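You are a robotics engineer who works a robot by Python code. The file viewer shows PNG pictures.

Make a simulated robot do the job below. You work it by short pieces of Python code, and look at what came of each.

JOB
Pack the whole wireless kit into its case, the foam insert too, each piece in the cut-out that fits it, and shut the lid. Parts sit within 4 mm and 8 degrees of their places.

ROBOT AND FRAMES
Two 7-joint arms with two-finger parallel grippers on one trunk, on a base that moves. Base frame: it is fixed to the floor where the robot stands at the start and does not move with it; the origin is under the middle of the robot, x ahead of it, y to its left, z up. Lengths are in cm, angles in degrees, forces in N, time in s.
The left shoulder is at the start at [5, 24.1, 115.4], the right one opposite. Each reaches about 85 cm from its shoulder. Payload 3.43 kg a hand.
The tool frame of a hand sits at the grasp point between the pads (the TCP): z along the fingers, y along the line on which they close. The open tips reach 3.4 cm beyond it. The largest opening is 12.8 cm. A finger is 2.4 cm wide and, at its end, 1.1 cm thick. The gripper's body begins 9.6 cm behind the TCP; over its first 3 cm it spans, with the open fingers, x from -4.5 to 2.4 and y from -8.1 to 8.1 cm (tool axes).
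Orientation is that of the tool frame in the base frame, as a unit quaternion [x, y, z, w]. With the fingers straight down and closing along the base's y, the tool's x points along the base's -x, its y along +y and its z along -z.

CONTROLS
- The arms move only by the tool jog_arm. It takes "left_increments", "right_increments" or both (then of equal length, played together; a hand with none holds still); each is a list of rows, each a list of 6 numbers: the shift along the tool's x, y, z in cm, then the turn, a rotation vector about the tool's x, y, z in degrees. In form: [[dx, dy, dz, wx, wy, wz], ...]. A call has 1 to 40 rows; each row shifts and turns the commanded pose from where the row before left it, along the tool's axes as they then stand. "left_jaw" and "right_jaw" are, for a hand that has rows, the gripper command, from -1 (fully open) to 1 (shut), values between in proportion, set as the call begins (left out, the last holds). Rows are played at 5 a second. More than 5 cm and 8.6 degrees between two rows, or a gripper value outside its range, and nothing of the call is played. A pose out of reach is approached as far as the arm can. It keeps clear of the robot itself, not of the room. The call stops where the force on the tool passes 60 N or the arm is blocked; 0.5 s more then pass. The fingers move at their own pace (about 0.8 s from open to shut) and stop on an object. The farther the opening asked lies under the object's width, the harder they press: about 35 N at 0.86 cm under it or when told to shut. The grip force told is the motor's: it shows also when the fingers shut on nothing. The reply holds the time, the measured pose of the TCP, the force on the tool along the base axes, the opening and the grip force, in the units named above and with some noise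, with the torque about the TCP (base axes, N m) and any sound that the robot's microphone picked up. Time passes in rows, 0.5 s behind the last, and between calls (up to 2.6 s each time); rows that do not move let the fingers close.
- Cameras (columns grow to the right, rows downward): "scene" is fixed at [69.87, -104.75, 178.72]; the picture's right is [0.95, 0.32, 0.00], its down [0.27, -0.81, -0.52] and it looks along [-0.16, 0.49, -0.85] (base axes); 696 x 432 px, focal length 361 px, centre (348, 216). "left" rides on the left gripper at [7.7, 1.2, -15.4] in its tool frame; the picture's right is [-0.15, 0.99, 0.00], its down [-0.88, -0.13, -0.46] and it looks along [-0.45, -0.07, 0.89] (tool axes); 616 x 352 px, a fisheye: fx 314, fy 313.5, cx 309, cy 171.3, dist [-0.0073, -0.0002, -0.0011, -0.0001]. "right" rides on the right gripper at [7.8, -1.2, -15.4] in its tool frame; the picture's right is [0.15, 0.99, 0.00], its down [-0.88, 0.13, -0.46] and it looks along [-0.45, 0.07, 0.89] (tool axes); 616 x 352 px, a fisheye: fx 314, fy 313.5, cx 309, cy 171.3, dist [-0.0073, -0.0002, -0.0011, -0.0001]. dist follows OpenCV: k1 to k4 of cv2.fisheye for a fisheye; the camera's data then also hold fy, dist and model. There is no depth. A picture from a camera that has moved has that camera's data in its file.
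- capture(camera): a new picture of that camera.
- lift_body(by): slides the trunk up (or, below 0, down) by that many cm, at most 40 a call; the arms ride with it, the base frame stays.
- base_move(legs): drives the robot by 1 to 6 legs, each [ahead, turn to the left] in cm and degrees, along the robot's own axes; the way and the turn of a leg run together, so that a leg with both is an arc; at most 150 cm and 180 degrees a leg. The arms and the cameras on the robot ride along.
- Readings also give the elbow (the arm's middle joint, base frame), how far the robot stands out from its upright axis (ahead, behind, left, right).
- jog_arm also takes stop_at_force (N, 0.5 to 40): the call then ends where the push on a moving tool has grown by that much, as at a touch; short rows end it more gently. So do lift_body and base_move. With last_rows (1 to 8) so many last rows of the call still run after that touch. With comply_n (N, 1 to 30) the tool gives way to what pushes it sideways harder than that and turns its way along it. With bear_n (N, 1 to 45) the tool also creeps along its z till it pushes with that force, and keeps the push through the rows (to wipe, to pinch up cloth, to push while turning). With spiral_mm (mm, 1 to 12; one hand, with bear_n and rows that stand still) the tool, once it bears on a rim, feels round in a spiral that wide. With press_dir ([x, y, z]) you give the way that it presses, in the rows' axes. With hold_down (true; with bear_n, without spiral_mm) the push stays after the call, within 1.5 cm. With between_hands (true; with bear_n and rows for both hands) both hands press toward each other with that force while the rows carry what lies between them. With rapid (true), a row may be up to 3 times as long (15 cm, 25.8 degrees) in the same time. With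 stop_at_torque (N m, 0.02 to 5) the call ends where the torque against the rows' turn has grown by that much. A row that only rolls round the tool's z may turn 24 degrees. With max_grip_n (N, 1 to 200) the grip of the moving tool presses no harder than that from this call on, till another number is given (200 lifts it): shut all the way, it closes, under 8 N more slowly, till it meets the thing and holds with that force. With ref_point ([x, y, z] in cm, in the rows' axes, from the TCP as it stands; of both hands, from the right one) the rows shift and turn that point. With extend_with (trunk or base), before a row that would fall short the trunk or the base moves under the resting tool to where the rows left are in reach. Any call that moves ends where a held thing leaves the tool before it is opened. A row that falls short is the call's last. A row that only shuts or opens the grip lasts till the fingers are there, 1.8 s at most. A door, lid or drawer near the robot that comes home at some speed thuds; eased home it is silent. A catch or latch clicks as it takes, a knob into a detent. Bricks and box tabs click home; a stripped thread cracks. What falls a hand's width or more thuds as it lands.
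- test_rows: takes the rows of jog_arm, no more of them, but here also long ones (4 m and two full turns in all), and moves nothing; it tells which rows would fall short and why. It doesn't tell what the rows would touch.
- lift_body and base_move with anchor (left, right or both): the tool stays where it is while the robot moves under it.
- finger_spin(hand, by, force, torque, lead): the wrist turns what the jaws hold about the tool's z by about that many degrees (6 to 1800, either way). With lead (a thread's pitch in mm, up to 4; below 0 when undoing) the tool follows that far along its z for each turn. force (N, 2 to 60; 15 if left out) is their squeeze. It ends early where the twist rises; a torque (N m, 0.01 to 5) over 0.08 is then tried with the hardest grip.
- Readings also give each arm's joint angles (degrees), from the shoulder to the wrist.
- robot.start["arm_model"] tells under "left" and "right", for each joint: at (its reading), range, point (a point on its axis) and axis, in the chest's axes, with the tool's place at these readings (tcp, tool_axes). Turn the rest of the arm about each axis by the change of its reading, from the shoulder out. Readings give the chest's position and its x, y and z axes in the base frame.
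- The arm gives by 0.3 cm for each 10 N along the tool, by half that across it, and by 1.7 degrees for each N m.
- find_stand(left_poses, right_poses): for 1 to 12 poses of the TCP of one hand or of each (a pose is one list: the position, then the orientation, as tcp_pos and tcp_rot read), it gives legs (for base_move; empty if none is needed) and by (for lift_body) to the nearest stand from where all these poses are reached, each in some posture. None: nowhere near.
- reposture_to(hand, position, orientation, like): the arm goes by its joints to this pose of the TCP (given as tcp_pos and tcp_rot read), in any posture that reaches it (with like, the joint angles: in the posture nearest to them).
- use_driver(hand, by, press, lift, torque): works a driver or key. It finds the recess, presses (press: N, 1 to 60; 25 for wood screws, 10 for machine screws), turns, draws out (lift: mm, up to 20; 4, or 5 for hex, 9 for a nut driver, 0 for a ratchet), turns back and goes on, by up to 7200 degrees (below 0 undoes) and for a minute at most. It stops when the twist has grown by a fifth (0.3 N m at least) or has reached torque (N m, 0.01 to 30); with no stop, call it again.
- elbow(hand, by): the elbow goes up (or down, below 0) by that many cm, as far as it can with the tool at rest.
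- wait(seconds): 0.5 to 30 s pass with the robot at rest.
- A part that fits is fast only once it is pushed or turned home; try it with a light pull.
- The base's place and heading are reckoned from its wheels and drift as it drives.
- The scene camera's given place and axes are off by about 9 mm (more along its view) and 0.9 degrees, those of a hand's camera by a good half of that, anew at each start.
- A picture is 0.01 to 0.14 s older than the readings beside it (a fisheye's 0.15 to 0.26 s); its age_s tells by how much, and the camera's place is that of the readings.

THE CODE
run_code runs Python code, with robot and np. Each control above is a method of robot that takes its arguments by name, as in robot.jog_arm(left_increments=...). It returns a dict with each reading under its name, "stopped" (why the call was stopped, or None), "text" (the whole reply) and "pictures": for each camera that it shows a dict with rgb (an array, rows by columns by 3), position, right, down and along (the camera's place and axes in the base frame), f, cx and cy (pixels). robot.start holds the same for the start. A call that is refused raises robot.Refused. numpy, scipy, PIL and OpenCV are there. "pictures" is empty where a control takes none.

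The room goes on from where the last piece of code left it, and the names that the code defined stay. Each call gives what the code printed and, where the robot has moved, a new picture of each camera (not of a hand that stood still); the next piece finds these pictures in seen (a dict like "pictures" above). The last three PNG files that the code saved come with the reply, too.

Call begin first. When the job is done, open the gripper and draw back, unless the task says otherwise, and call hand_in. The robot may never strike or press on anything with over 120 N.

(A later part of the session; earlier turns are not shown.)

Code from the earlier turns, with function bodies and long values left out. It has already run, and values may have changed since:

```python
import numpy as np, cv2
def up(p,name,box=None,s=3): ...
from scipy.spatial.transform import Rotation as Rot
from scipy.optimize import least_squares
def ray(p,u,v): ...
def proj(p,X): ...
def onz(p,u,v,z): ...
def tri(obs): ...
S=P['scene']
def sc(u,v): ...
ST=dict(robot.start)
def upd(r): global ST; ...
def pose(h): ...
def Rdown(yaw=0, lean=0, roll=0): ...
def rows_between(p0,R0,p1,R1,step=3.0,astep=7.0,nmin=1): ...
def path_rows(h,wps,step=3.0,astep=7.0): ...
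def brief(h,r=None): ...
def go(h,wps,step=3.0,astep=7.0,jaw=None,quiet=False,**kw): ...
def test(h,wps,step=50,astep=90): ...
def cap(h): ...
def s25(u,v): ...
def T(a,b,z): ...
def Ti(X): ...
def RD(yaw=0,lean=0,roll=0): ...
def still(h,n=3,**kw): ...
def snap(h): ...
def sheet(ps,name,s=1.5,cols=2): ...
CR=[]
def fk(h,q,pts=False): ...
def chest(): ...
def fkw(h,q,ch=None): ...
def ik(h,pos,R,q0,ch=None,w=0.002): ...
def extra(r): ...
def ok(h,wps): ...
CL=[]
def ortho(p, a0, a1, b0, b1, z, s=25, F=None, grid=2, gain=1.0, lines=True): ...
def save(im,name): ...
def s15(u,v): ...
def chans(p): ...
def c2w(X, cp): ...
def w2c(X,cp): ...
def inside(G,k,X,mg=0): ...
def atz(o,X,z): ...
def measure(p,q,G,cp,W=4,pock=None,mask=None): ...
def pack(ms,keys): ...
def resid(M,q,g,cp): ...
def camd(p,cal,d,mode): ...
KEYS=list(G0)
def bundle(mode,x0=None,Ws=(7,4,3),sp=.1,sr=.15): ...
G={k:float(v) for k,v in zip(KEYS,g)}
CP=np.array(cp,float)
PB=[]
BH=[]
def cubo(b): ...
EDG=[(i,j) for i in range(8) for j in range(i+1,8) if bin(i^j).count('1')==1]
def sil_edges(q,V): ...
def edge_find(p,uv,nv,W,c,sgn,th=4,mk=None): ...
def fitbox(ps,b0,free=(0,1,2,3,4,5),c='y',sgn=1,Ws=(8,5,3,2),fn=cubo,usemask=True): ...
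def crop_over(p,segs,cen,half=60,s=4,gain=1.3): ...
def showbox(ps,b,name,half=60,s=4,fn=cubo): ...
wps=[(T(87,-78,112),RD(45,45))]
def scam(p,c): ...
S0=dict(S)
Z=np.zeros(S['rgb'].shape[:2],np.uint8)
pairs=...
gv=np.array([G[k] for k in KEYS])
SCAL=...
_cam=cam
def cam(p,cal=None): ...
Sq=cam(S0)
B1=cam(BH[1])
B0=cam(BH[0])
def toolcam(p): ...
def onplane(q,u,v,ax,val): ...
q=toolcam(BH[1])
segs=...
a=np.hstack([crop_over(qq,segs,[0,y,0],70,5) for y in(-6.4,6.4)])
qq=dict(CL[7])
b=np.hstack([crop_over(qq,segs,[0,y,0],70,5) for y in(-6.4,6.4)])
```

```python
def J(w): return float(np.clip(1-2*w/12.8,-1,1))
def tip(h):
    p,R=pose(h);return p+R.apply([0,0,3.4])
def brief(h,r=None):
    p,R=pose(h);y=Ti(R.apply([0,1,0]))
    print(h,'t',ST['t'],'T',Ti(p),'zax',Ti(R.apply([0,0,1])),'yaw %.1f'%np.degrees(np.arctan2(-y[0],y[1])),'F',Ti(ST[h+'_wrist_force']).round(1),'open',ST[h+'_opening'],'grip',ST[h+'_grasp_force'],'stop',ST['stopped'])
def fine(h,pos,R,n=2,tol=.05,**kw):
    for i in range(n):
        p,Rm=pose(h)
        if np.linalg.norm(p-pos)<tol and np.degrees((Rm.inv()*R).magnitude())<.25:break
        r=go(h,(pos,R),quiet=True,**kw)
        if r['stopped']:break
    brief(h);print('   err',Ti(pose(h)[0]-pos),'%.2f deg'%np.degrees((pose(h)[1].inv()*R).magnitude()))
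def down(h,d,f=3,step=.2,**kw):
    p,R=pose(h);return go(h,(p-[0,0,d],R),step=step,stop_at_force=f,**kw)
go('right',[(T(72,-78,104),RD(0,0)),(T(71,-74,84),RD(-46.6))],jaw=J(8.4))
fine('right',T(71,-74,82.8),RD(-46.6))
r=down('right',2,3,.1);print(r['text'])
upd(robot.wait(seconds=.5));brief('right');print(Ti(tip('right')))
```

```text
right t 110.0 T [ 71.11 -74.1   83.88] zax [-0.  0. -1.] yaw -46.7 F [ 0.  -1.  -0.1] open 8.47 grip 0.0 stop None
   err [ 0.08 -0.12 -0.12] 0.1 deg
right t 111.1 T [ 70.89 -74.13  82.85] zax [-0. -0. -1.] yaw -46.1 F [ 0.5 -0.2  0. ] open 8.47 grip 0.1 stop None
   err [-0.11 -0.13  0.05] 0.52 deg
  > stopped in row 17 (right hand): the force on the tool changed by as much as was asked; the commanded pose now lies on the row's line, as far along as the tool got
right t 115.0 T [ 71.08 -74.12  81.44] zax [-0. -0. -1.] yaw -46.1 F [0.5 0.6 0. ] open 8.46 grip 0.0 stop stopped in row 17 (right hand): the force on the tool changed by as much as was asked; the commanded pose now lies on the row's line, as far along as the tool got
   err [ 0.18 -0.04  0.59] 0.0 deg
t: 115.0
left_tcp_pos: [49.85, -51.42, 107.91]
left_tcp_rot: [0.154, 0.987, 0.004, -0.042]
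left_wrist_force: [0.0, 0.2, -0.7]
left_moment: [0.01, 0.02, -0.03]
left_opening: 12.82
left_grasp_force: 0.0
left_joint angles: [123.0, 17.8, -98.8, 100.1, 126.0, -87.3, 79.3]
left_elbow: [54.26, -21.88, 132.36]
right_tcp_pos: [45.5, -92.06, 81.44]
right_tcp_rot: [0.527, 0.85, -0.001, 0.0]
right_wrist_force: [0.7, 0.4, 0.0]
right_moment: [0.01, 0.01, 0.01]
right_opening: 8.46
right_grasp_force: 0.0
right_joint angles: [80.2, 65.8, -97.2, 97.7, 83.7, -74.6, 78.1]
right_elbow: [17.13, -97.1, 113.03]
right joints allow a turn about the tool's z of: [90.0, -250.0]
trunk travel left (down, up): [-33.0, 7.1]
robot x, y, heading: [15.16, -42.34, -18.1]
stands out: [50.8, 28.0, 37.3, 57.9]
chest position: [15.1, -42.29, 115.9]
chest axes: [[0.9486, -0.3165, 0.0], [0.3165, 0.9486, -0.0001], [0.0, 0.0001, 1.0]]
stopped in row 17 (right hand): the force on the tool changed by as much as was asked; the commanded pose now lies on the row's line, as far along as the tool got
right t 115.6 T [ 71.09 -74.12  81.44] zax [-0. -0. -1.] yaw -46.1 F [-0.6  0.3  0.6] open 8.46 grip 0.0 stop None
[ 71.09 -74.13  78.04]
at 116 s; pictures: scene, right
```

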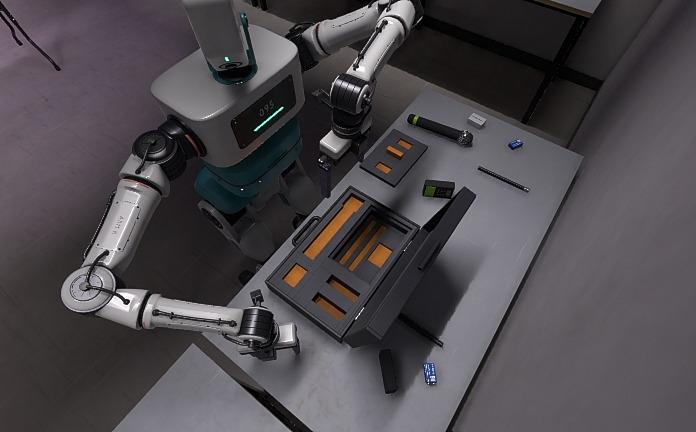

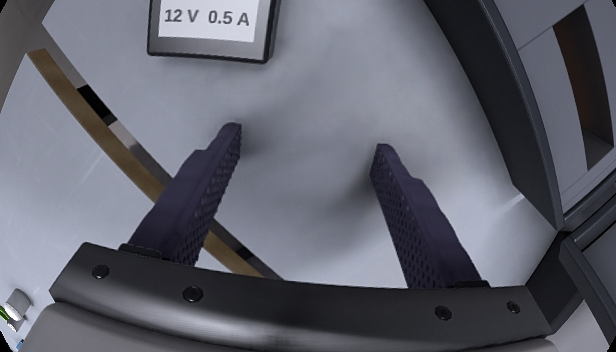

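```python
for i in range(2):
    upd(robot.jog_arm(right_increments=[[0,0,.1,0,0,0],[0]*6,[0]*6,[0]*6]));brief('right')
ZT=78.1
go('right',[(T(71,-74,86),None),(T(61.3,-72.8,86),RD(-46.6))])
p=snap('right');PB.append(p)
bAD=fitbox(PB+BH[:1],[61.3,-72.8,43.4,6.46,4.25,2.9,ZT],free=range(6))
bAD=fitbox([p],bAD,free=range(3))
showbox([p],bAD,'o1.png',80,5)
```

```text
right t 116.4 T [ 71.09 -74.11  81.44] zax [-0. -0. -1.] yaw -46.1 F [-0.7  0.3  2.7] open 8.47 grip 0.0 stop None
right t 117.3 T [ 71.09 -74.11  81.44] zax [-0. -0. -1.] yaw -46.1 F [-1.2 -0.5  4.4] open 8.47 grip 0.0 stop None
right t 119.0 T [ 61.18 -72.82  85.73] zax [ 0. -0. -1.] yaw -46.5 F [-0.7  0.2  0.2] open 8.47 grip 0.1 stop None
   err [-0.12  0.01 -0.27] 0.2 deg
box [ 61.3  -72.8   43.32   6.46   4.27   2.87  78.1 ] n 177 med 0.31
box [ 61.3  -72.8   43.32   6.46   4.27   2.87  78.1 ] n 3 med 0.0
at 120 s; pictures: scene, right, o1.png
```

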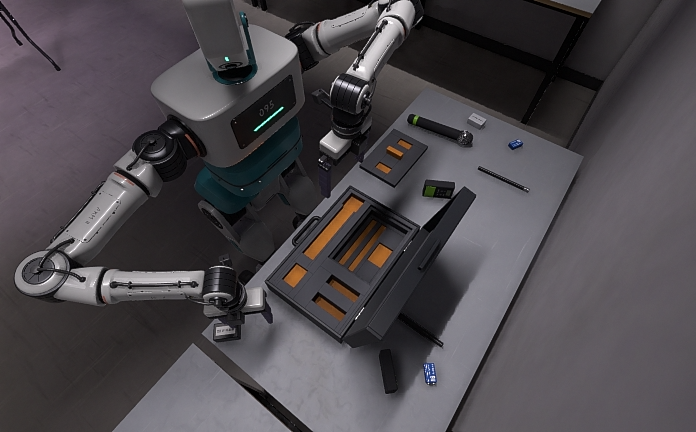

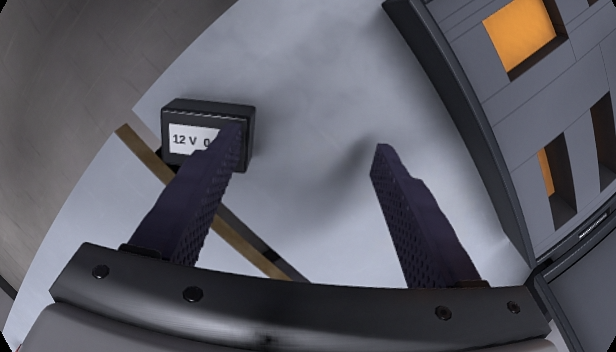

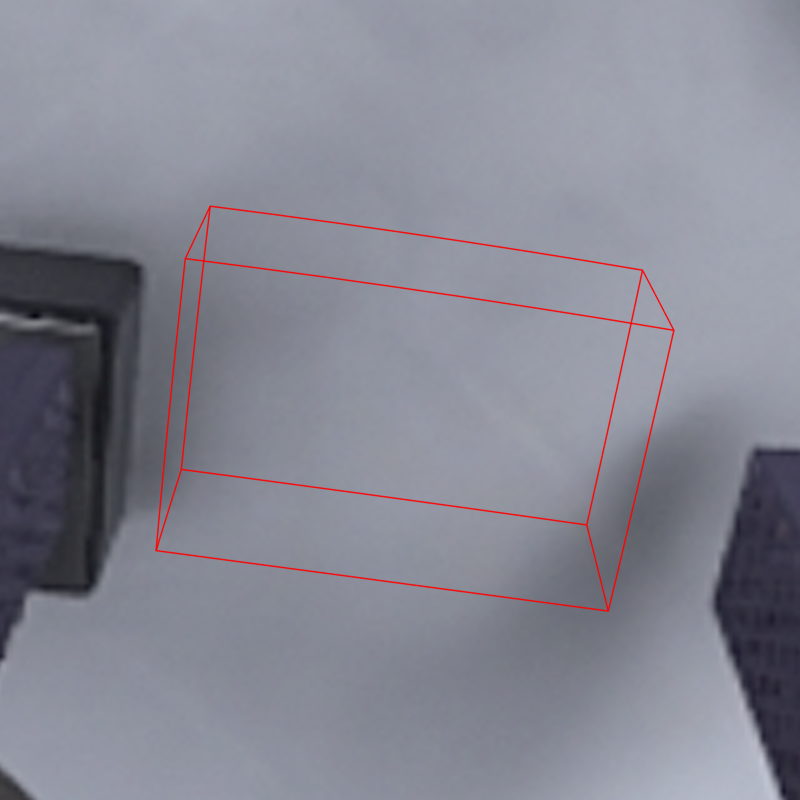

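```python
go('right',[(T(61.3,-72.8,90),None),(T(58,-77,90),RD(-46.6))],jaw=-1)
p=snap('right');PB2=[p]
SC2=cap('scene')
print(Ti(onz(cam(PB[-1]),208,138,81)))
b0=bAD.copy();b0[:2]=Ti(onz(cam(PB[-1]),205,140,81))[:2]
bAD2=fitbox(PB2,b0,free=range(3),Ws=(14,8,4,2))
showbox(PB2,bAD2,'o1.png',80,5)
d=np.abs(SC2['rgb'].astype(int)-S['rgb']).max(2)
save(np.hstack([cv2.resize(x['rgb'][80:432,200:600],None,fx=2,fy=2,interpolation=cv2.INTER_CUBIC) for x in(S,SC2)]),'o2.png')
```

```text
right t 121.3 T [ 57.98 -76.94  89.99] zax [-0.    0.01 -1.  ] yaw -46.8 F [-0.5 -0.1 -0.3] open 12.77 grip 0.0 stop None
   err [-0.    0.07 -0.01] 0.4 deg
[ 56.75 -78.    81.  ]
box [ 56.6  -78.49  43.85   6.46   4.27   2.87  78.1 ] n 50 med 0.32
at 122 s; pictures: scene, right, o1.png, o2.png
```

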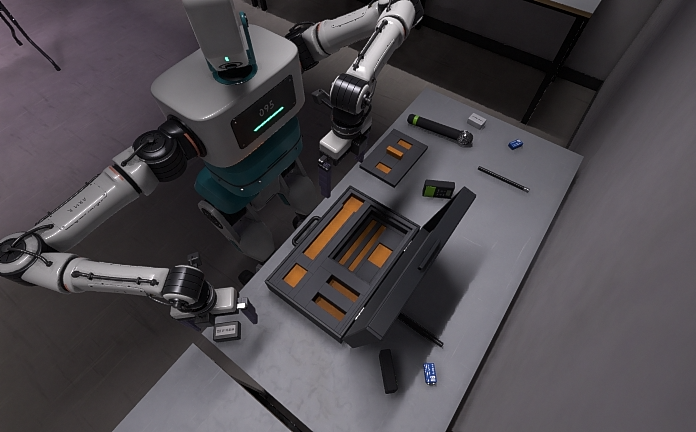

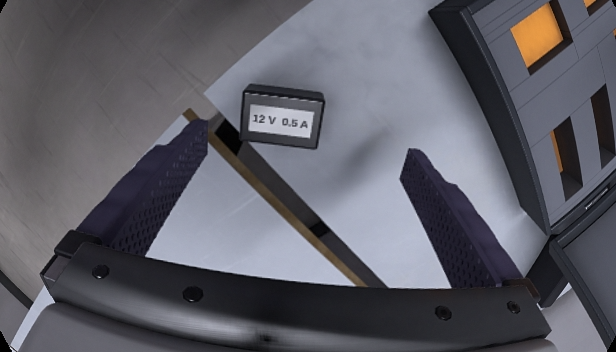

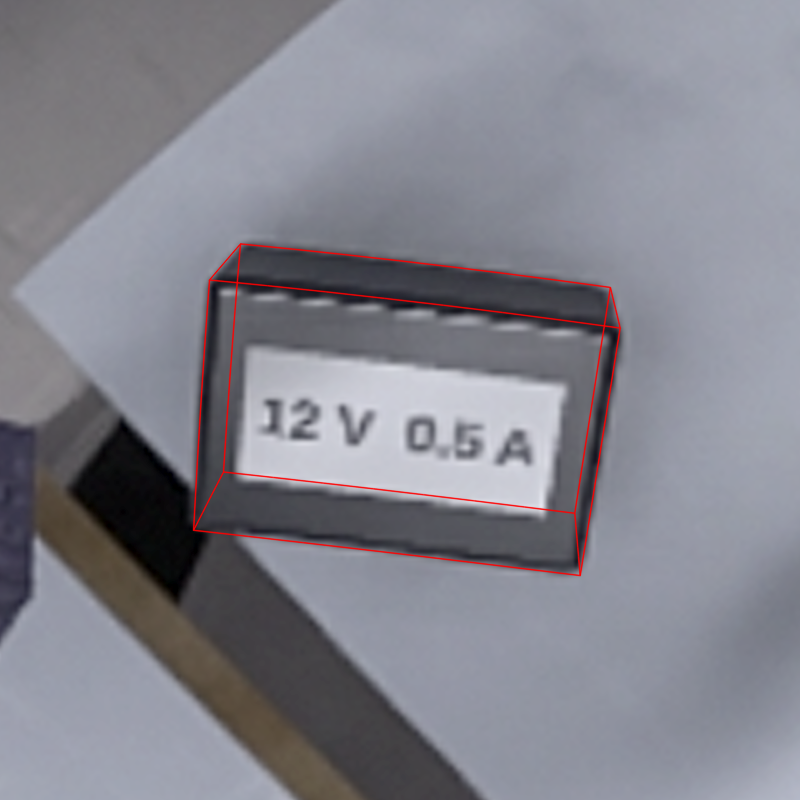

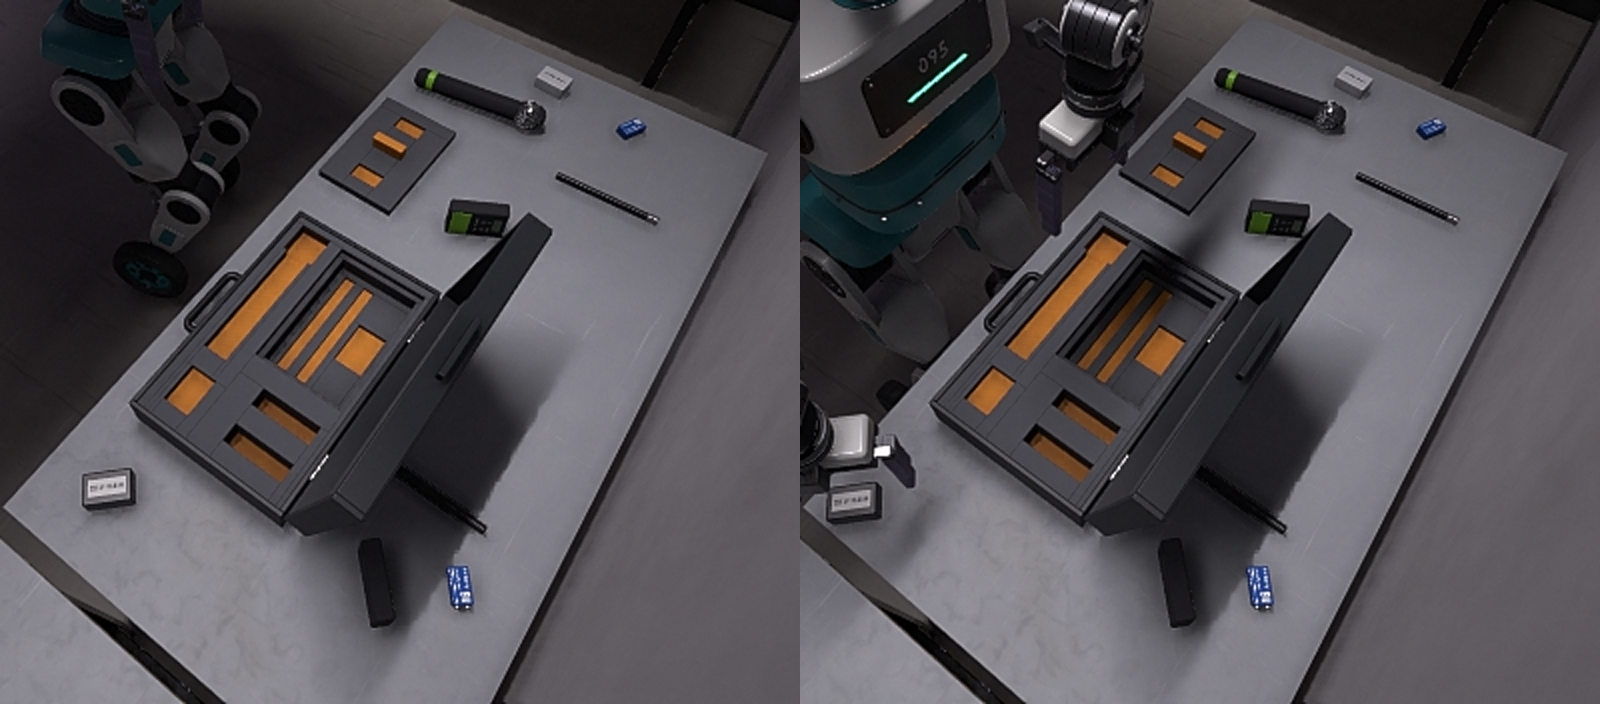

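```python
go('left',[(T(60,-4,104),RD(0))])
yw=bAD2[2]-90
go('right',[(T(*bAD2[:2],87),RD(yw))],jaw=J(9))
go('right',[(T(*bAD2[:2],ZT+3.35+1.25),RD(yw))],step=1,stop_at_force=5)
fine('right',T(*bAD2[:2],ZT+3.35+1.25),RD(yw))
p=snap('right')
b=fitbox([p],bAD2,free=range(3),Ws=(6,4,2),usemask=False)
showbox([p],b,'o1.png',80,5)
```

```text
left t 125.0 T [ 59.87  -3.91 103.99] zax [-0.   -0.01 -1.  ] yaw 0.1 F [ 0.6 -0.2  0. ] open 12.82 grip 0.2 stop None
   err [-0.1   0.13 -0.01] 0.4 deg
right t 125.9 T [ 56.67 -78.51  86.77] zax [-0. -0. -1.] yaw -45.8 F [ 0.4  0.7 -0.2] open 8.95 grip 0.0 stop None
   err [ 0.06 -0.04 -0.23] 0.4 deg
right t 128.0 T [ 56.56 -78.57  82.93] zax [ 0. -0. -1.] yaw -46.4 F [ 0.2  0.6 -0.3] open 8.95 grip 0.1 stop None
   err [-0.06 -0.06  0.23] 0.3 deg
right t 129.4 T [ 56.6  -78.36  82.56] zax [ 0.01  0.   -1.  ] yaw -46.5 F [ 0.1 -0.5 -0.2] open 8.95 grip 0.1 stop None
   err [ 0.    0.14 -0.14] 0.55 deg
box [ 56.46 -78.54  42.8    6.46   4.27   2.87  78.1 ] n 51 med 0.71
at 130 s; pictures: scene, right, left, o1.png
```

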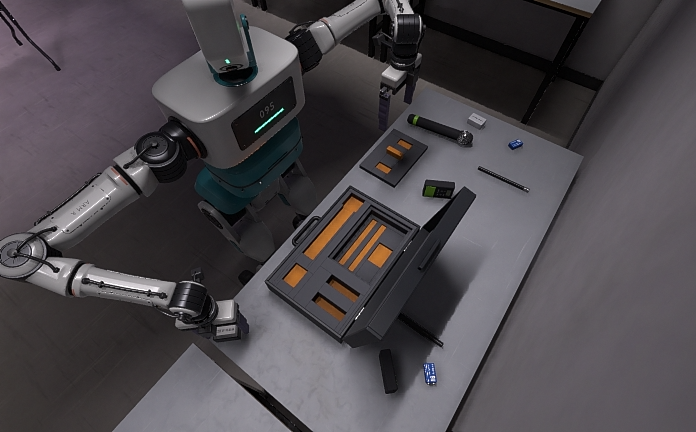

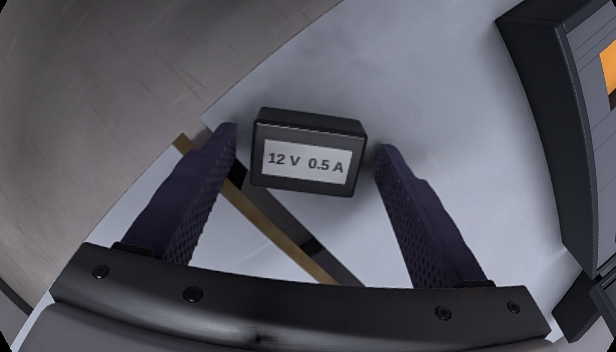

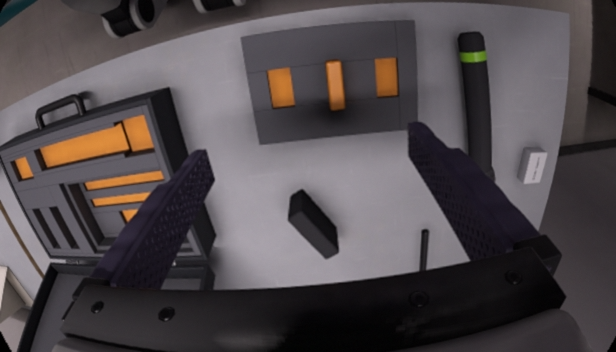

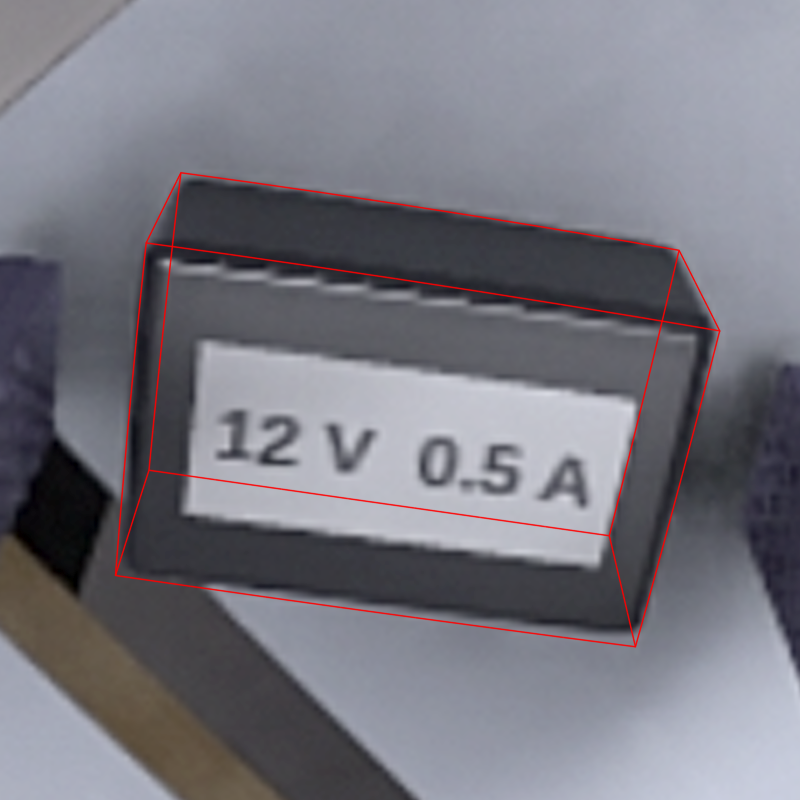

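```python
def jaw(h,w,n=5,**kw):
    r=upd(robot.jog_arm(**{h+'_increments':[[0]*6]*n,h+'_jaw':J(w)},**kw));extra(r);brief(h);return r
jaw('right',0,8,max_grip_n=15)
pg=snap('right')
b=fitbox([pg],[*b[:3],6.4,4.2,2.6,ZT],free=(0,1,2,5),Ws=(6,4,2),usemask=False)
gp,gR=pg['tcp'],pg['R'];print('in hand',gR.inv().apply(T(b[0],b[1],ZT)-gp))
go('right',[(gp+[0,0,12],None)],step=2)
go('right',[(T(66,-60,95),RD(0)),(T(77.3,-36,90),RD(0))])
ph=snap('right')
showbox([pg],b,'o1.png',80,5)
```

```text
> left_mean force: [-0.09, -0.1, 0.09]
  > right_mean force: [-0.1, -0.09, -0.11]
right t 133.5 T [ 56.55 -78.51  82.44] zax [ 0.  0. -1.] yaw -46.4 F [ 0.3 -0.6 -0.3] open 6.55 grip 12.2 stop None
box [ 56.5  -78.47  43.15   6.4    4.2    2.82  78.1 ] n 46 med 0.24
in hand [ 0.06 -0.01  4.34]
right t 136.1 T [ 56.69 -78.42  94.78] zax [ 0.  0. -1.] yaw -46.4 F [ 0.2 -0.7 -1.3] open 6.55 grip 13.0 stop None
   err [0.16 0.04 0.34] 0.0 deg
right t 139.8 T [ 77.22 -35.92  89.67] zax [ 0.  0. -1.] yaw 0.1 F [ 1.   0.7 -1.2] open 6.55 grip 12.9 stop None
   err [-0.06  0.1  -0.33] 0.3 deg
at 141 s; pictures: scene, right, o1.png
```

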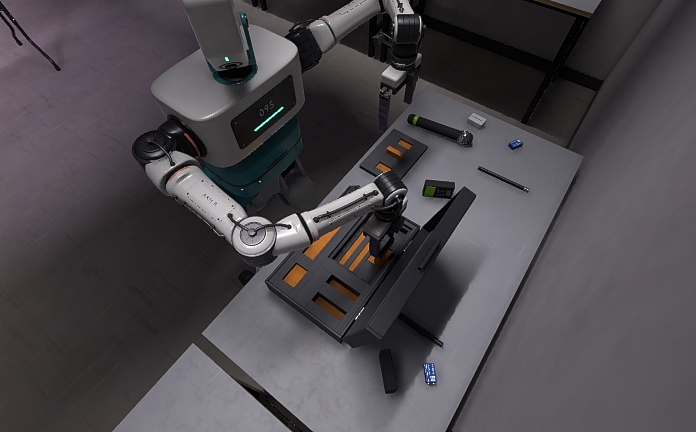

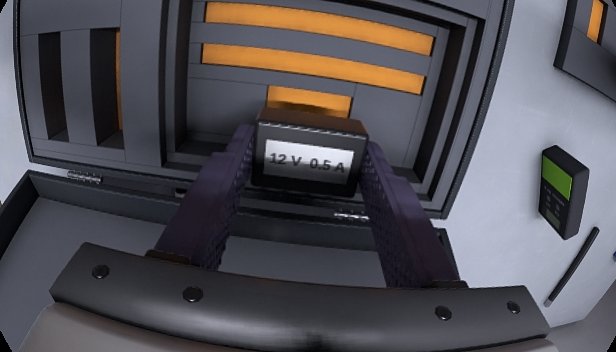

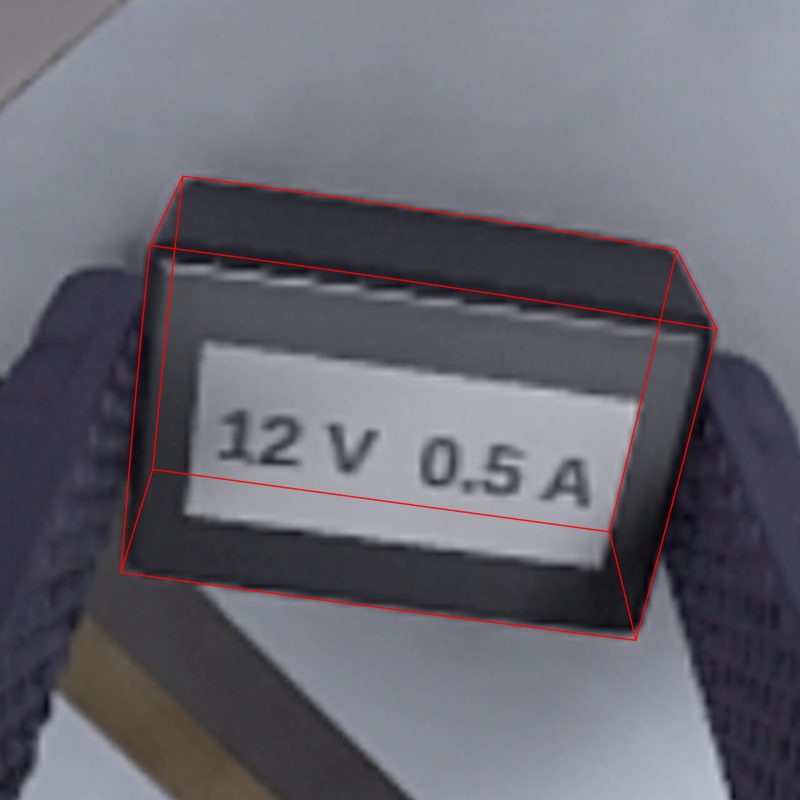

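```python
BODY={'right':[(0,300),(40,268),(70,228),(150,255),(300,278),(450,286),(540,278),(556,335),(556,352),(0,352)],'left':[(55,352),(58,325),(75,277),(300,283),(470,257),(530,235),(560,235),(568,300),(600,352)]}
def boxpts(lo,hi,n=5):
    g=np.stack(np.meshgrid(*[np.linspace(a,b,n) for a,b in zip(lo,hi)]),-1).reshape(-1,3);return g
def mkmask(p,held=None):
    h=p['hand'];q=toolcam(p);m=np.zeros((352,616),np.uint8);cv2.fillPoly(m,[np.array(BODY[h],np.int32)],1);w=p['open']/2
    bl=[((-1.25,s*w,-1.2),(1.25,s*(w+1.1),3.4)) for s in(-1,1)]+[((-1.25,s*w,-9),(1.25,s*(w+1.7),-1.0)) for s in(-1,1)]+(held or [])
    for lo,hi in bl: cv2.fillConvexPoly(m,cv2.convexHull(proj(q,boxpts(lo,hi)).astype(np.int32)),1)
    m=cv2.dilate(m,np.ones((9,9),np.uint8));m[:4]=1;m[-4:]=1;m[:,:12]=1;m[:,-12:]=1;return m
def loc(ps,cp0,held=None,pock=None,Ws=(6,3,2),show=None):
    cp=np.array(cp0,float);gv=np.array([G[k] for k in KEYS])
    if isinstance(ps,dict):ps=[ps]
    for W in Ws:
        Ms=[(cam(p),pack(measure(p,cam(p),G,cp,W,pock,mkmask(p,held)),KEYS)) for p in ps]
        s=least_squares(lambda c:np.concatenate([resid(M,q,gv,c) for q,M in Ms]+[[c[3]*3]]),cp,loss='soft_l1',f_scale=.4);cp=s.x
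    print('case',cp,'n',len(s.fun),'med %.2f'%np.median(np.abs(s.fun)));return cp
def rect(k,z,cp): 
    V=c2w([[G[k+'_a0'],G[k+'_b0'],z],[G[k+'_a1'],G[k+'_b0'],z],[G[k+'_a1'],G[k+'_b1'],z],[G[k+'_a0'],G[k+'_b1'],z]],cp);return [(V[i],V[(i+1)%4]) for i in range(4)]
def cen(k,z,cp): return c2w([(G[k+'_a0']+G[k+'_a1'])/2,(G[k+'_b0']+G[k+'_b1'])/2,z],cp)
held=[((-2.3,-3.3,1.4),(2.3,3.3,4.4))]
cp=loc(ph,CP,held)
inh=np.array([0.06,0,4.34]);Rp=RD(cp[2])
tgt=cen('bx',G['zl']+.5,cp)-Rp.apply(inh)
go('right',(tgt+[0,0,1],Rp),step=1.5,stop_at_force=5);fine('right',tgt,Rp)
ph=snap('right');cp=loc(ph,cp,held)
print('offset',Ti(ph['tcp']+ph['R'].apply(inh)-cen('bx',G['zl'],cp)))
save(crop_over(ph,rect('bx',G['zl'],cp),cen('bx',G['zl'],cp),100,4),'o1.png')
```

```text
case [-0.09 -0.02  0.14 -0.02] n 239 med 0.06
right t 142.7 T [ 77.45 -36.08  85.81] zax [-0.01  0.   -1.  ] yaw 0.0 F [ 0.3 -0.1 -1. ] open 6.55 grip 13.0 stop None
   err [ 0.13 -0.14  0.05] 0.4 deg
right t 143.8 T [ 77.28 -36.1   84.64] zax [-0. -0. -1.] yaw 0.1 F [-0.2 -0.4 -1.2] open 6.55 grip 13.2 stop None
   err [-0.   -0.12 -0.12] 0.26 deg
case [-0.03 -0.07  0.23 -0.04] n 207 med 0.09
offset [-0.05 -0.09  0.35]
at 145 s; pictures: scene, right, o1.png
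```

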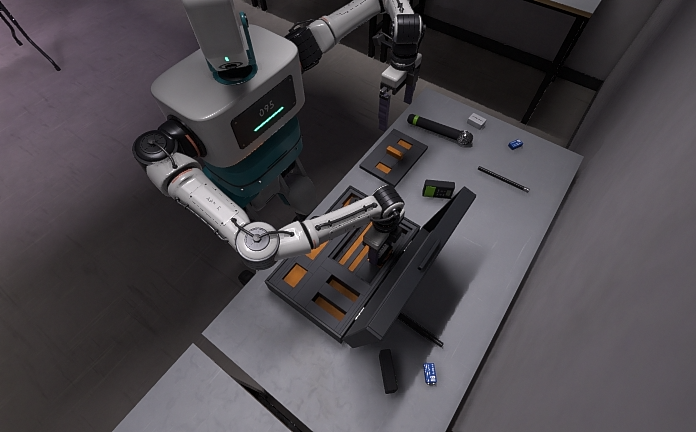

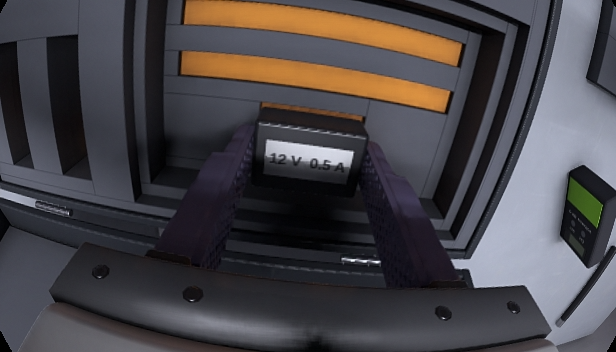

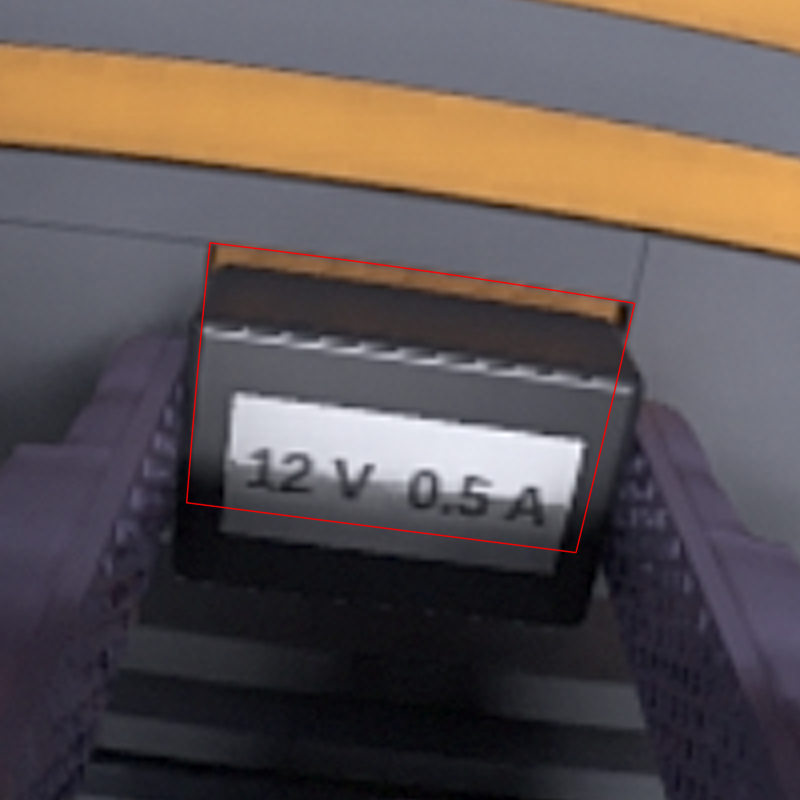

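```python
p,R=pose('right')
r=go('right',(p+T(.03,.05,-1.5),R),step=.15,stop_at_force=4)
p,R=pose('right');print('bottom',Ti(p+R.apply(inh)),'floor',G['bx_z'])
```

```text
> stopped in row 11 (right hand): the force on the tool changed by as much as was asked; the commanded pose now lies on the row's line, as far along as the tool got
right t 147.7 T [ 77.28 -36.1   83.65] zax [ 0.  0. -1.] yaw 0.1 F [-0.  -0.9  0.6] open 6.55 grip 12.7 stop stopped in row 11 (right hand): the force on the tool changed by as much as was asked; the commanded pose now lies on the row's line, as far along as the tool got
   err [-0.01 -0.03  0.56] 0.2 deg
bottom [ 77.24 -36.08  79.31] floor 79.01988889247048
at 148 s; pictures: scene, right
```

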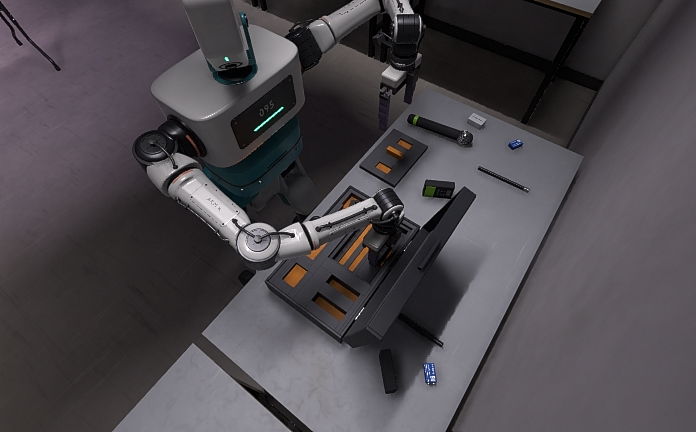

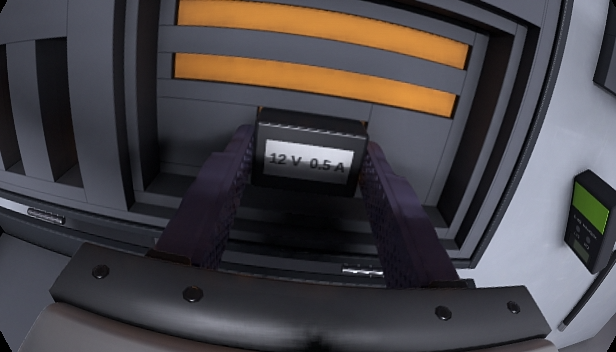

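```python
for i in range(2):
    upd(robot.jog_arm(right_increments=[[0,0,.08,0,0,0],[0]*6,[0]*6]));brief('right')
jaw('right',8,5)
p,R=pose('right');go('right',(p+[0,0,8],R),step=2)
go('right',(T(74,-36,94),R),jaw=-1)
ph=snap('right');cp=loc(ph,cp,pock=['s1','s2','mb','mh','p1','p2','ru'])
c=Ti(cen('bx',G['bx_z'],cp));b=[c[0],c[1],90+cp[2],6.5,4.25,2.82,c[2]]
V=cubo(b);save(crop_over(ph,[(V[i],V[j]) for i,j in EDG],V.mean(0),60,6),'o1.png')
```

```text
right t 148.3 T [ 77.29 -36.1   83.64] zax [ 0.  0. -1.] yaw 0.1 F [-0.1 -0.3  1.7] open 6.55 grip 12.9 stop None
right t 149.0 T [ 77.28 -36.1   83.64] zax [ 0.  0. -1.] yaw 0.1 F [ 1.2 -1.4  2.4] open 6.55 grip 12.6 stop None
  > left_mean force: [-0.17, 0.08, 0.17]
  > right_mean force: [-0.45, -0.29, 1.51]
right t 150.4 T [ 77.14 -36.18  83.49] zax [ 0.  0. -1.] yaw 0.1 F [-0.2 -0.5  0.5] open 7.97 grip 0.7 stop None
right t 151.6 T [ 77.18 -36.08  91.46] zax [ 0.01  0.   -1.  ] yaw 0.1 F [-0.  -0.5  0.4] open 7.95 grip 0.0 stop None
   err [ 0.07  0.08 -0.03] 0.2 deg
right t 152.7 T [ 74.18 -36.01  94.01] zax [ 0.  0. -1.] yaw 0.1 F [-0.5  0.7 -1. ] open 12.8 grip 0.1 stop None
   err [ 0.17 -0.06  0.01] 0.2 deg
case [ 0.14 -0.05  0.22  0.01] n 184 med 0.07
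at 154 s; pictures: scene, right, o1.png
```

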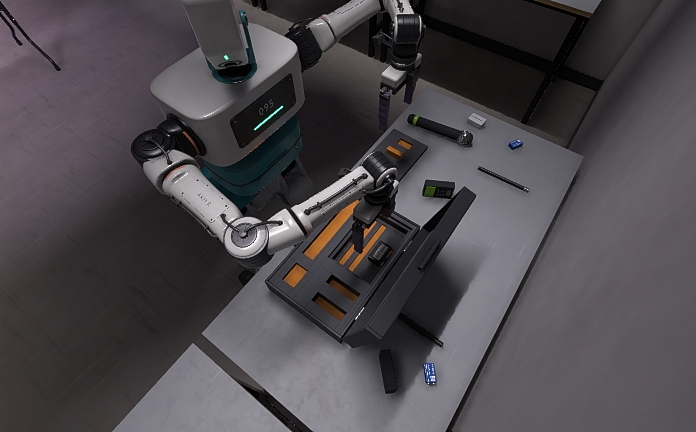

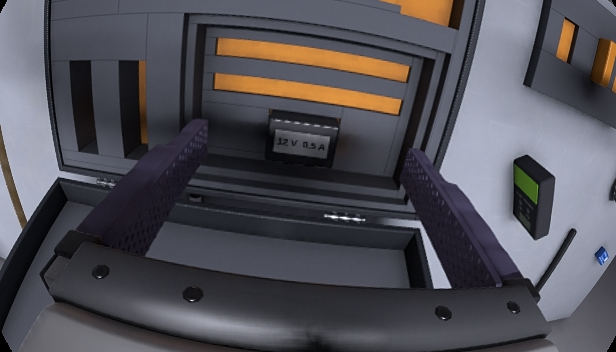

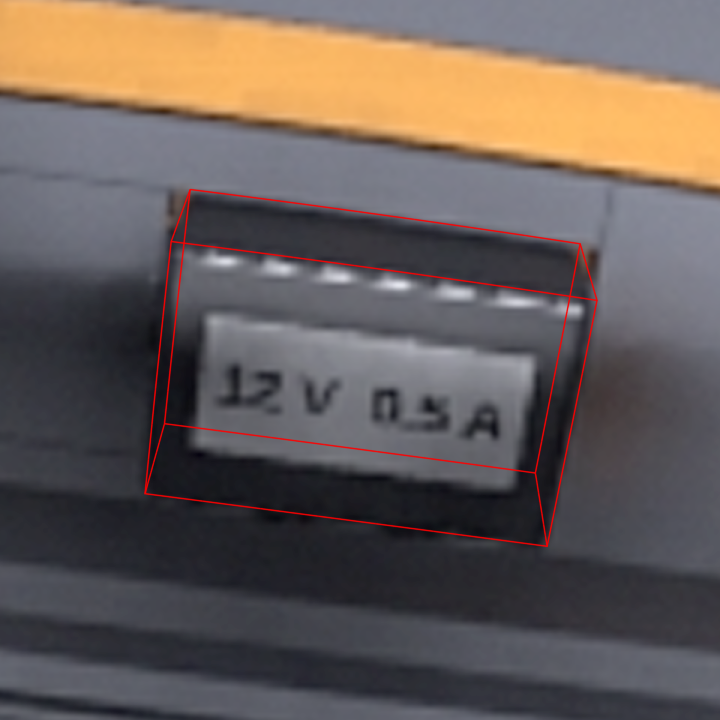

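```python
go('right',[(T(68,-45,100),RD(0)),(T(60,-72,100),RD(45))])
TR=[]
for wps in [[(T(47,-76,92),RD(105,35))],[(T(50,-76,86),RD(105,55))]]:
    if ok('right',wps):
        go('right',wps);TR.append(snap('right'))
save(np.vstack([cv2.resize((255*(p['rgb']/255.)**(1/1.6)).astype(np.uint8),None,fx=2.5,fy=2.5,interpolation=cv2.INTER_CUBIC) for p in TR]),'o1.png')
print(Ti(ST['chest position']),ST['stands out'])
```

```text
right t 157.1 T [ 59.81 -71.9  100.09] zax [-0. -0. -1.] yaw 44.7 F [ 0.5 -0.4 -0.3] open 12.8 grip 0.1 stop None
   err [-0.15  0.15  0.09] 0.4 deg
right t 159.5 T [ 46.96 -76.01  92.03] zax [-0.15  0.56 -0.82] yaw 105.2 F [-0.3 -0.2 -0.2] open 12.8 grip 0.1 stop None
   err [-0.04  0.01  0.03] 0.4 deg
right t 161.6 T [ 49.94 -75.81  85.95] zax [-0.21  0.79 -0.57] yaw 105.0 F [-0.6  0.8  0.5] open 12.8 grip 0.0 stop None
   err [-0.    0.2  -0.05] 0.2 deg
[ 27.21 -35.69 114.96] [37.1, 28.0, 60.2, 63.3]
at 163 s; pictures: scene, right, o1.png
```

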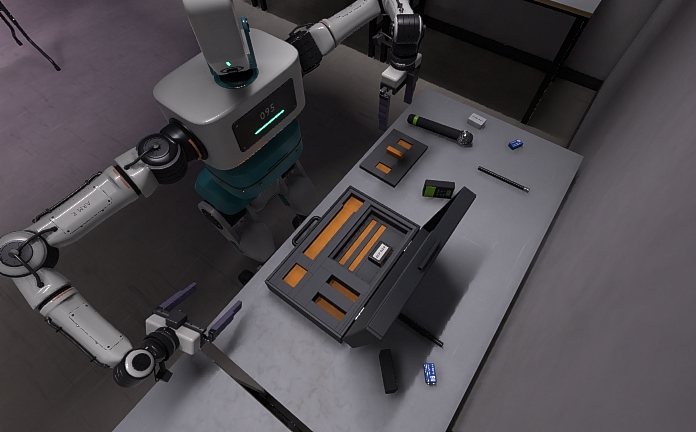

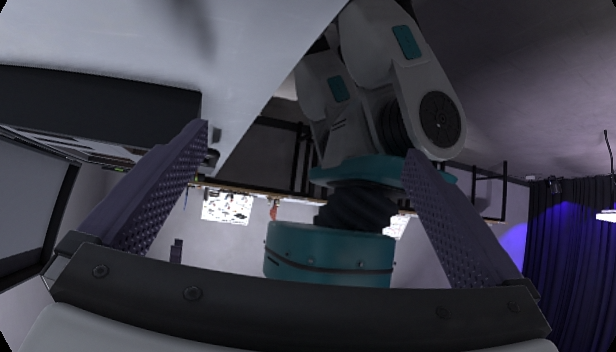

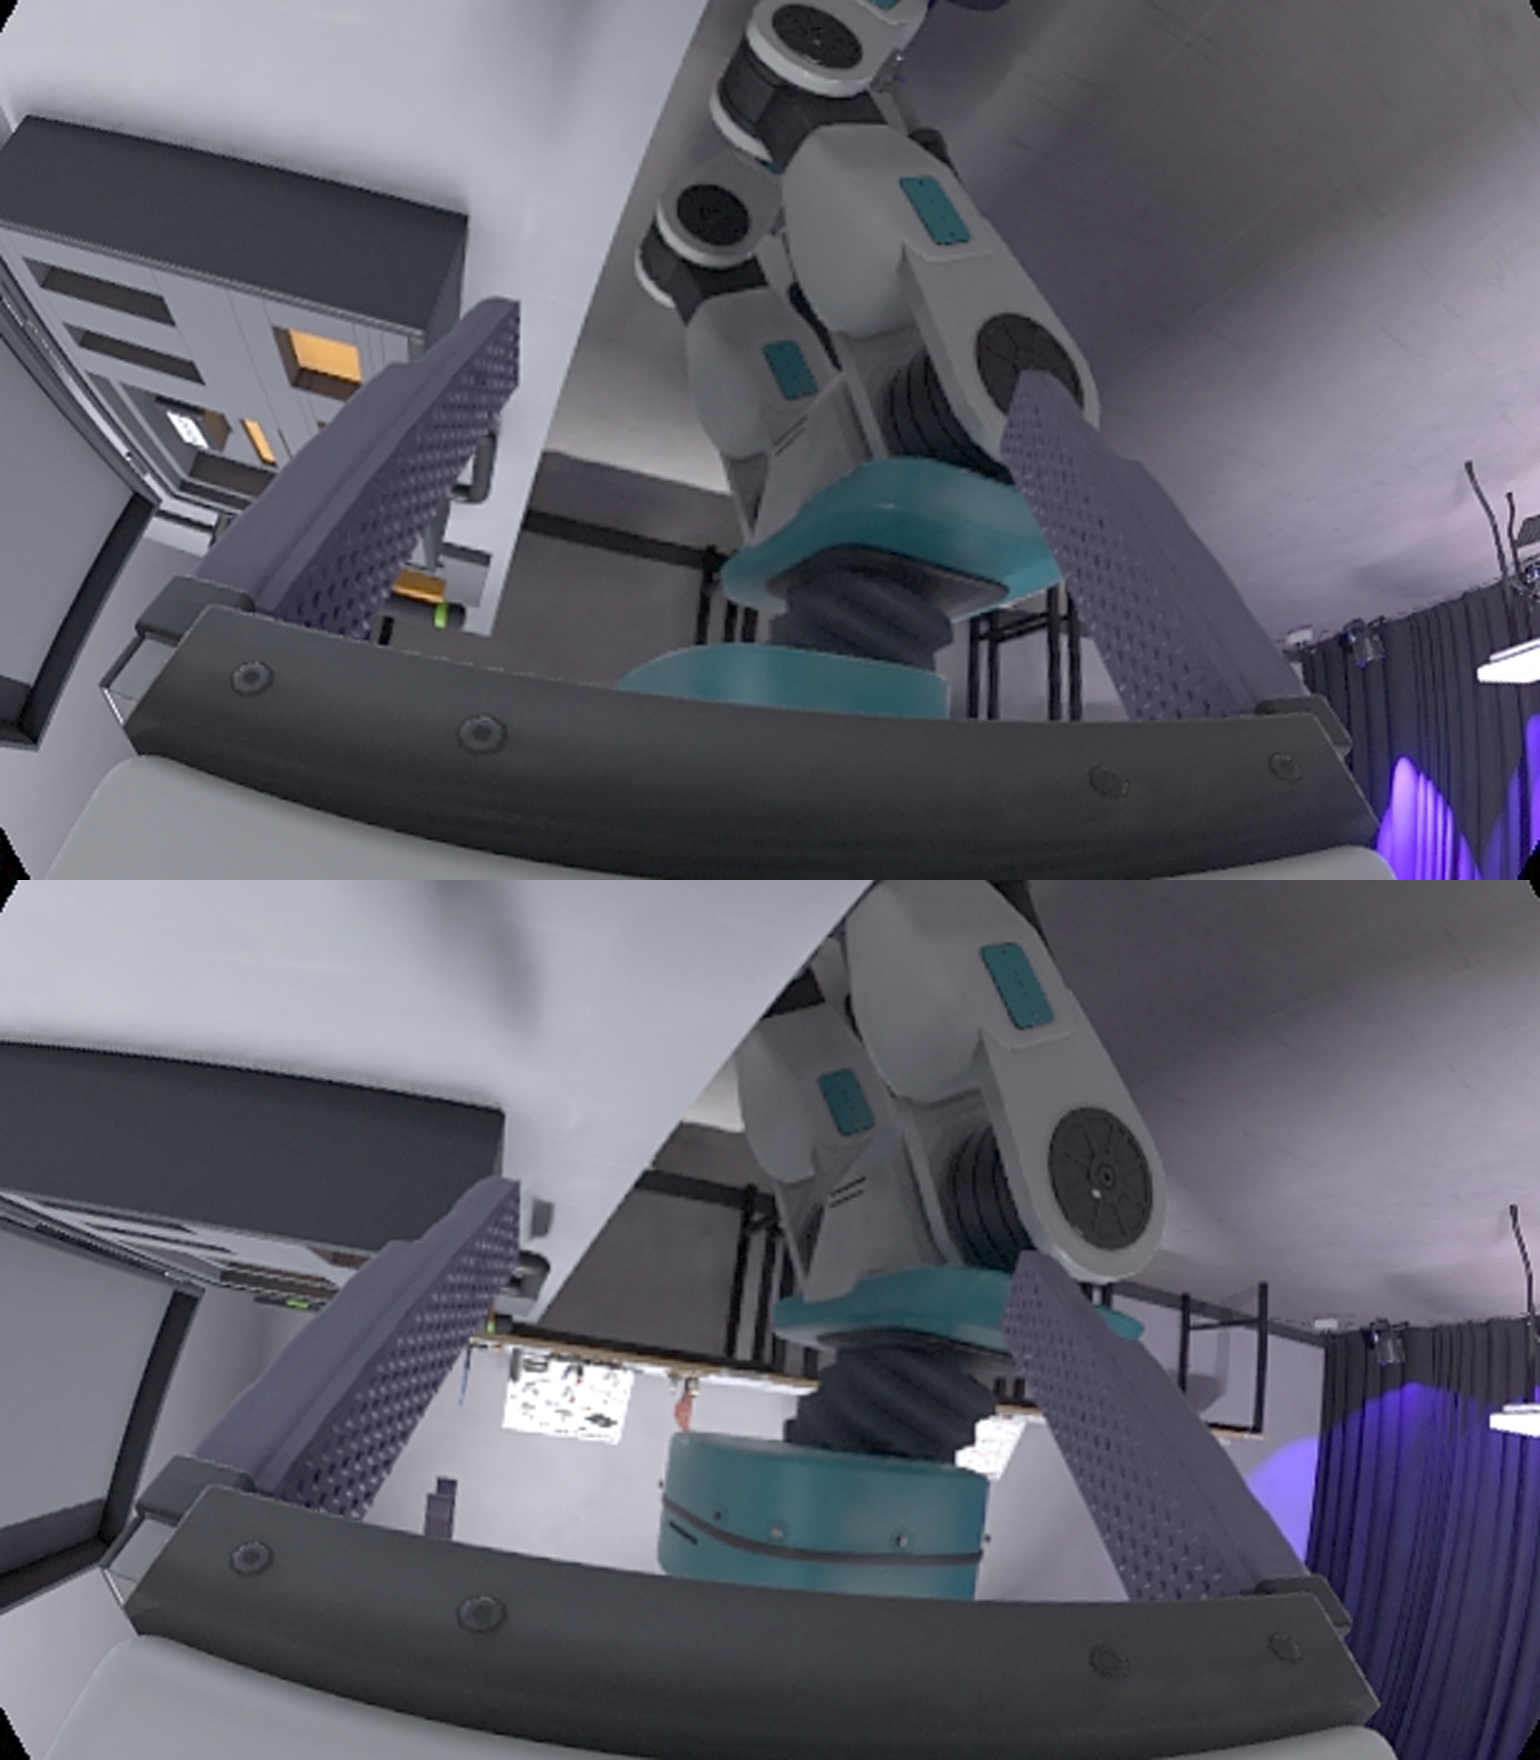

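```python
SC3=cap('scene');cc=np.array(ST['chest position']);A=np.array(ST['chest axes']).T
def rb(X): Y=A.T@(X-cc);Y[2]=X[2];return Y
q0,q1=cam(TR[0]),cam(TR[1])
def ony(q,u,v,y):
    d=ray(q,u,v);o=q['position'];n=A[:,1];return rb(o+d*(y-(o-cc)@n)/(d@n))
X,e=tri([(q0,*s25(1030,368)),(q1,*s25(1103,1177-880)),(cam(SC3),208,216)]);print('hip',rb(X),e)
X,e=tri([(q0,*s25(935,210)),(q1,*s25(1017,985-880)),(cam(SC3),229,236)]);print('thigh plate',rb(X),e)
for n,q,uv,ys in[('pelvis front',q1,(775,1312-880),(0,10,15)),('pelvis back',q1,(1143,1330-880),(-15,-5)),('waist front bottom',q1,(672,1436-880),(0,8)),('waist front mid',q1,(658,1550-880),(0,8)),('waist back bottom',q1,(990,1472-880),(-8,0)),('waist near bottom',q1,(850,1445-880),(-10,-14)),('pelvis near bottom',q1,(950,1270-880),(-14,-18)),('pelvis near top',q1,(950,1322-880),(-14,-18)),('knee',q0,(712,95),(-10,)),('thigh',q0,(785,200),(-10,))]:
    print(n,[ony(q,*s25(*uv),y) for y in ys])
for z in(78,85):
    save(ortho(CR[3],20,60,-65,-10,z,14,gain=1.8,grid=5),'o%d.png'%(z%2+1))
up((255*(SC3['rgb']/255.)**(1/1.7)).astype(np.uint8),'o3.png',(140,20,360,300),4)
```

```text
hip [ -7.07 -18.95  70.09] [[3.0, 3.1], [1.8, 0.1], [2.7, 1.3]]
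thigh plate [ -0.93 -17.85  57.8 ] [[6.2, 5.9], [5.2, 4.0], [5.9, 4.7]]
pelvis front [array([ 8.3 , -0.  , 80.21]), array([ 4.53, 10.  , 78.79]), array([ 2.64, 15.  , 78.08])]
pelvis back [array([-15.46, -15.  ,  78.98]), array([-26.5 ,  -5.  ,  76.74])]
waist front bottom [array([15.05, -0.  , 90.44]), array([13.01,  8.  , 90.78])]
waist front mid [array([15.09, -0.  , 98.94]), array([ 13.06,   8.  , 100.51])]
waist back bottom [array([-7.3 , -8.  , 90.54]), array([-13.46,  -0.  ,  90.95])]
waist near bottom [array([  5.81, -10.  ,  89.37]), array([  7.87, -14.  ,  89.26])]
pelvis near bottom [array([  2.05, -14.  ,  77.61]), array([  4.67, -18.  ,  78.62])]
pelvis near top [array([  1.71, -14.  ,  80.93]), array([  4.36, -18.  ,  81.62])]
knee [array([ 17.78, -10.  ,  43.91])]
thigh [array([  9.89, -10.  ,  53.74])]
at 163 s; pictures: o1.png, o2.png, o3.png
```

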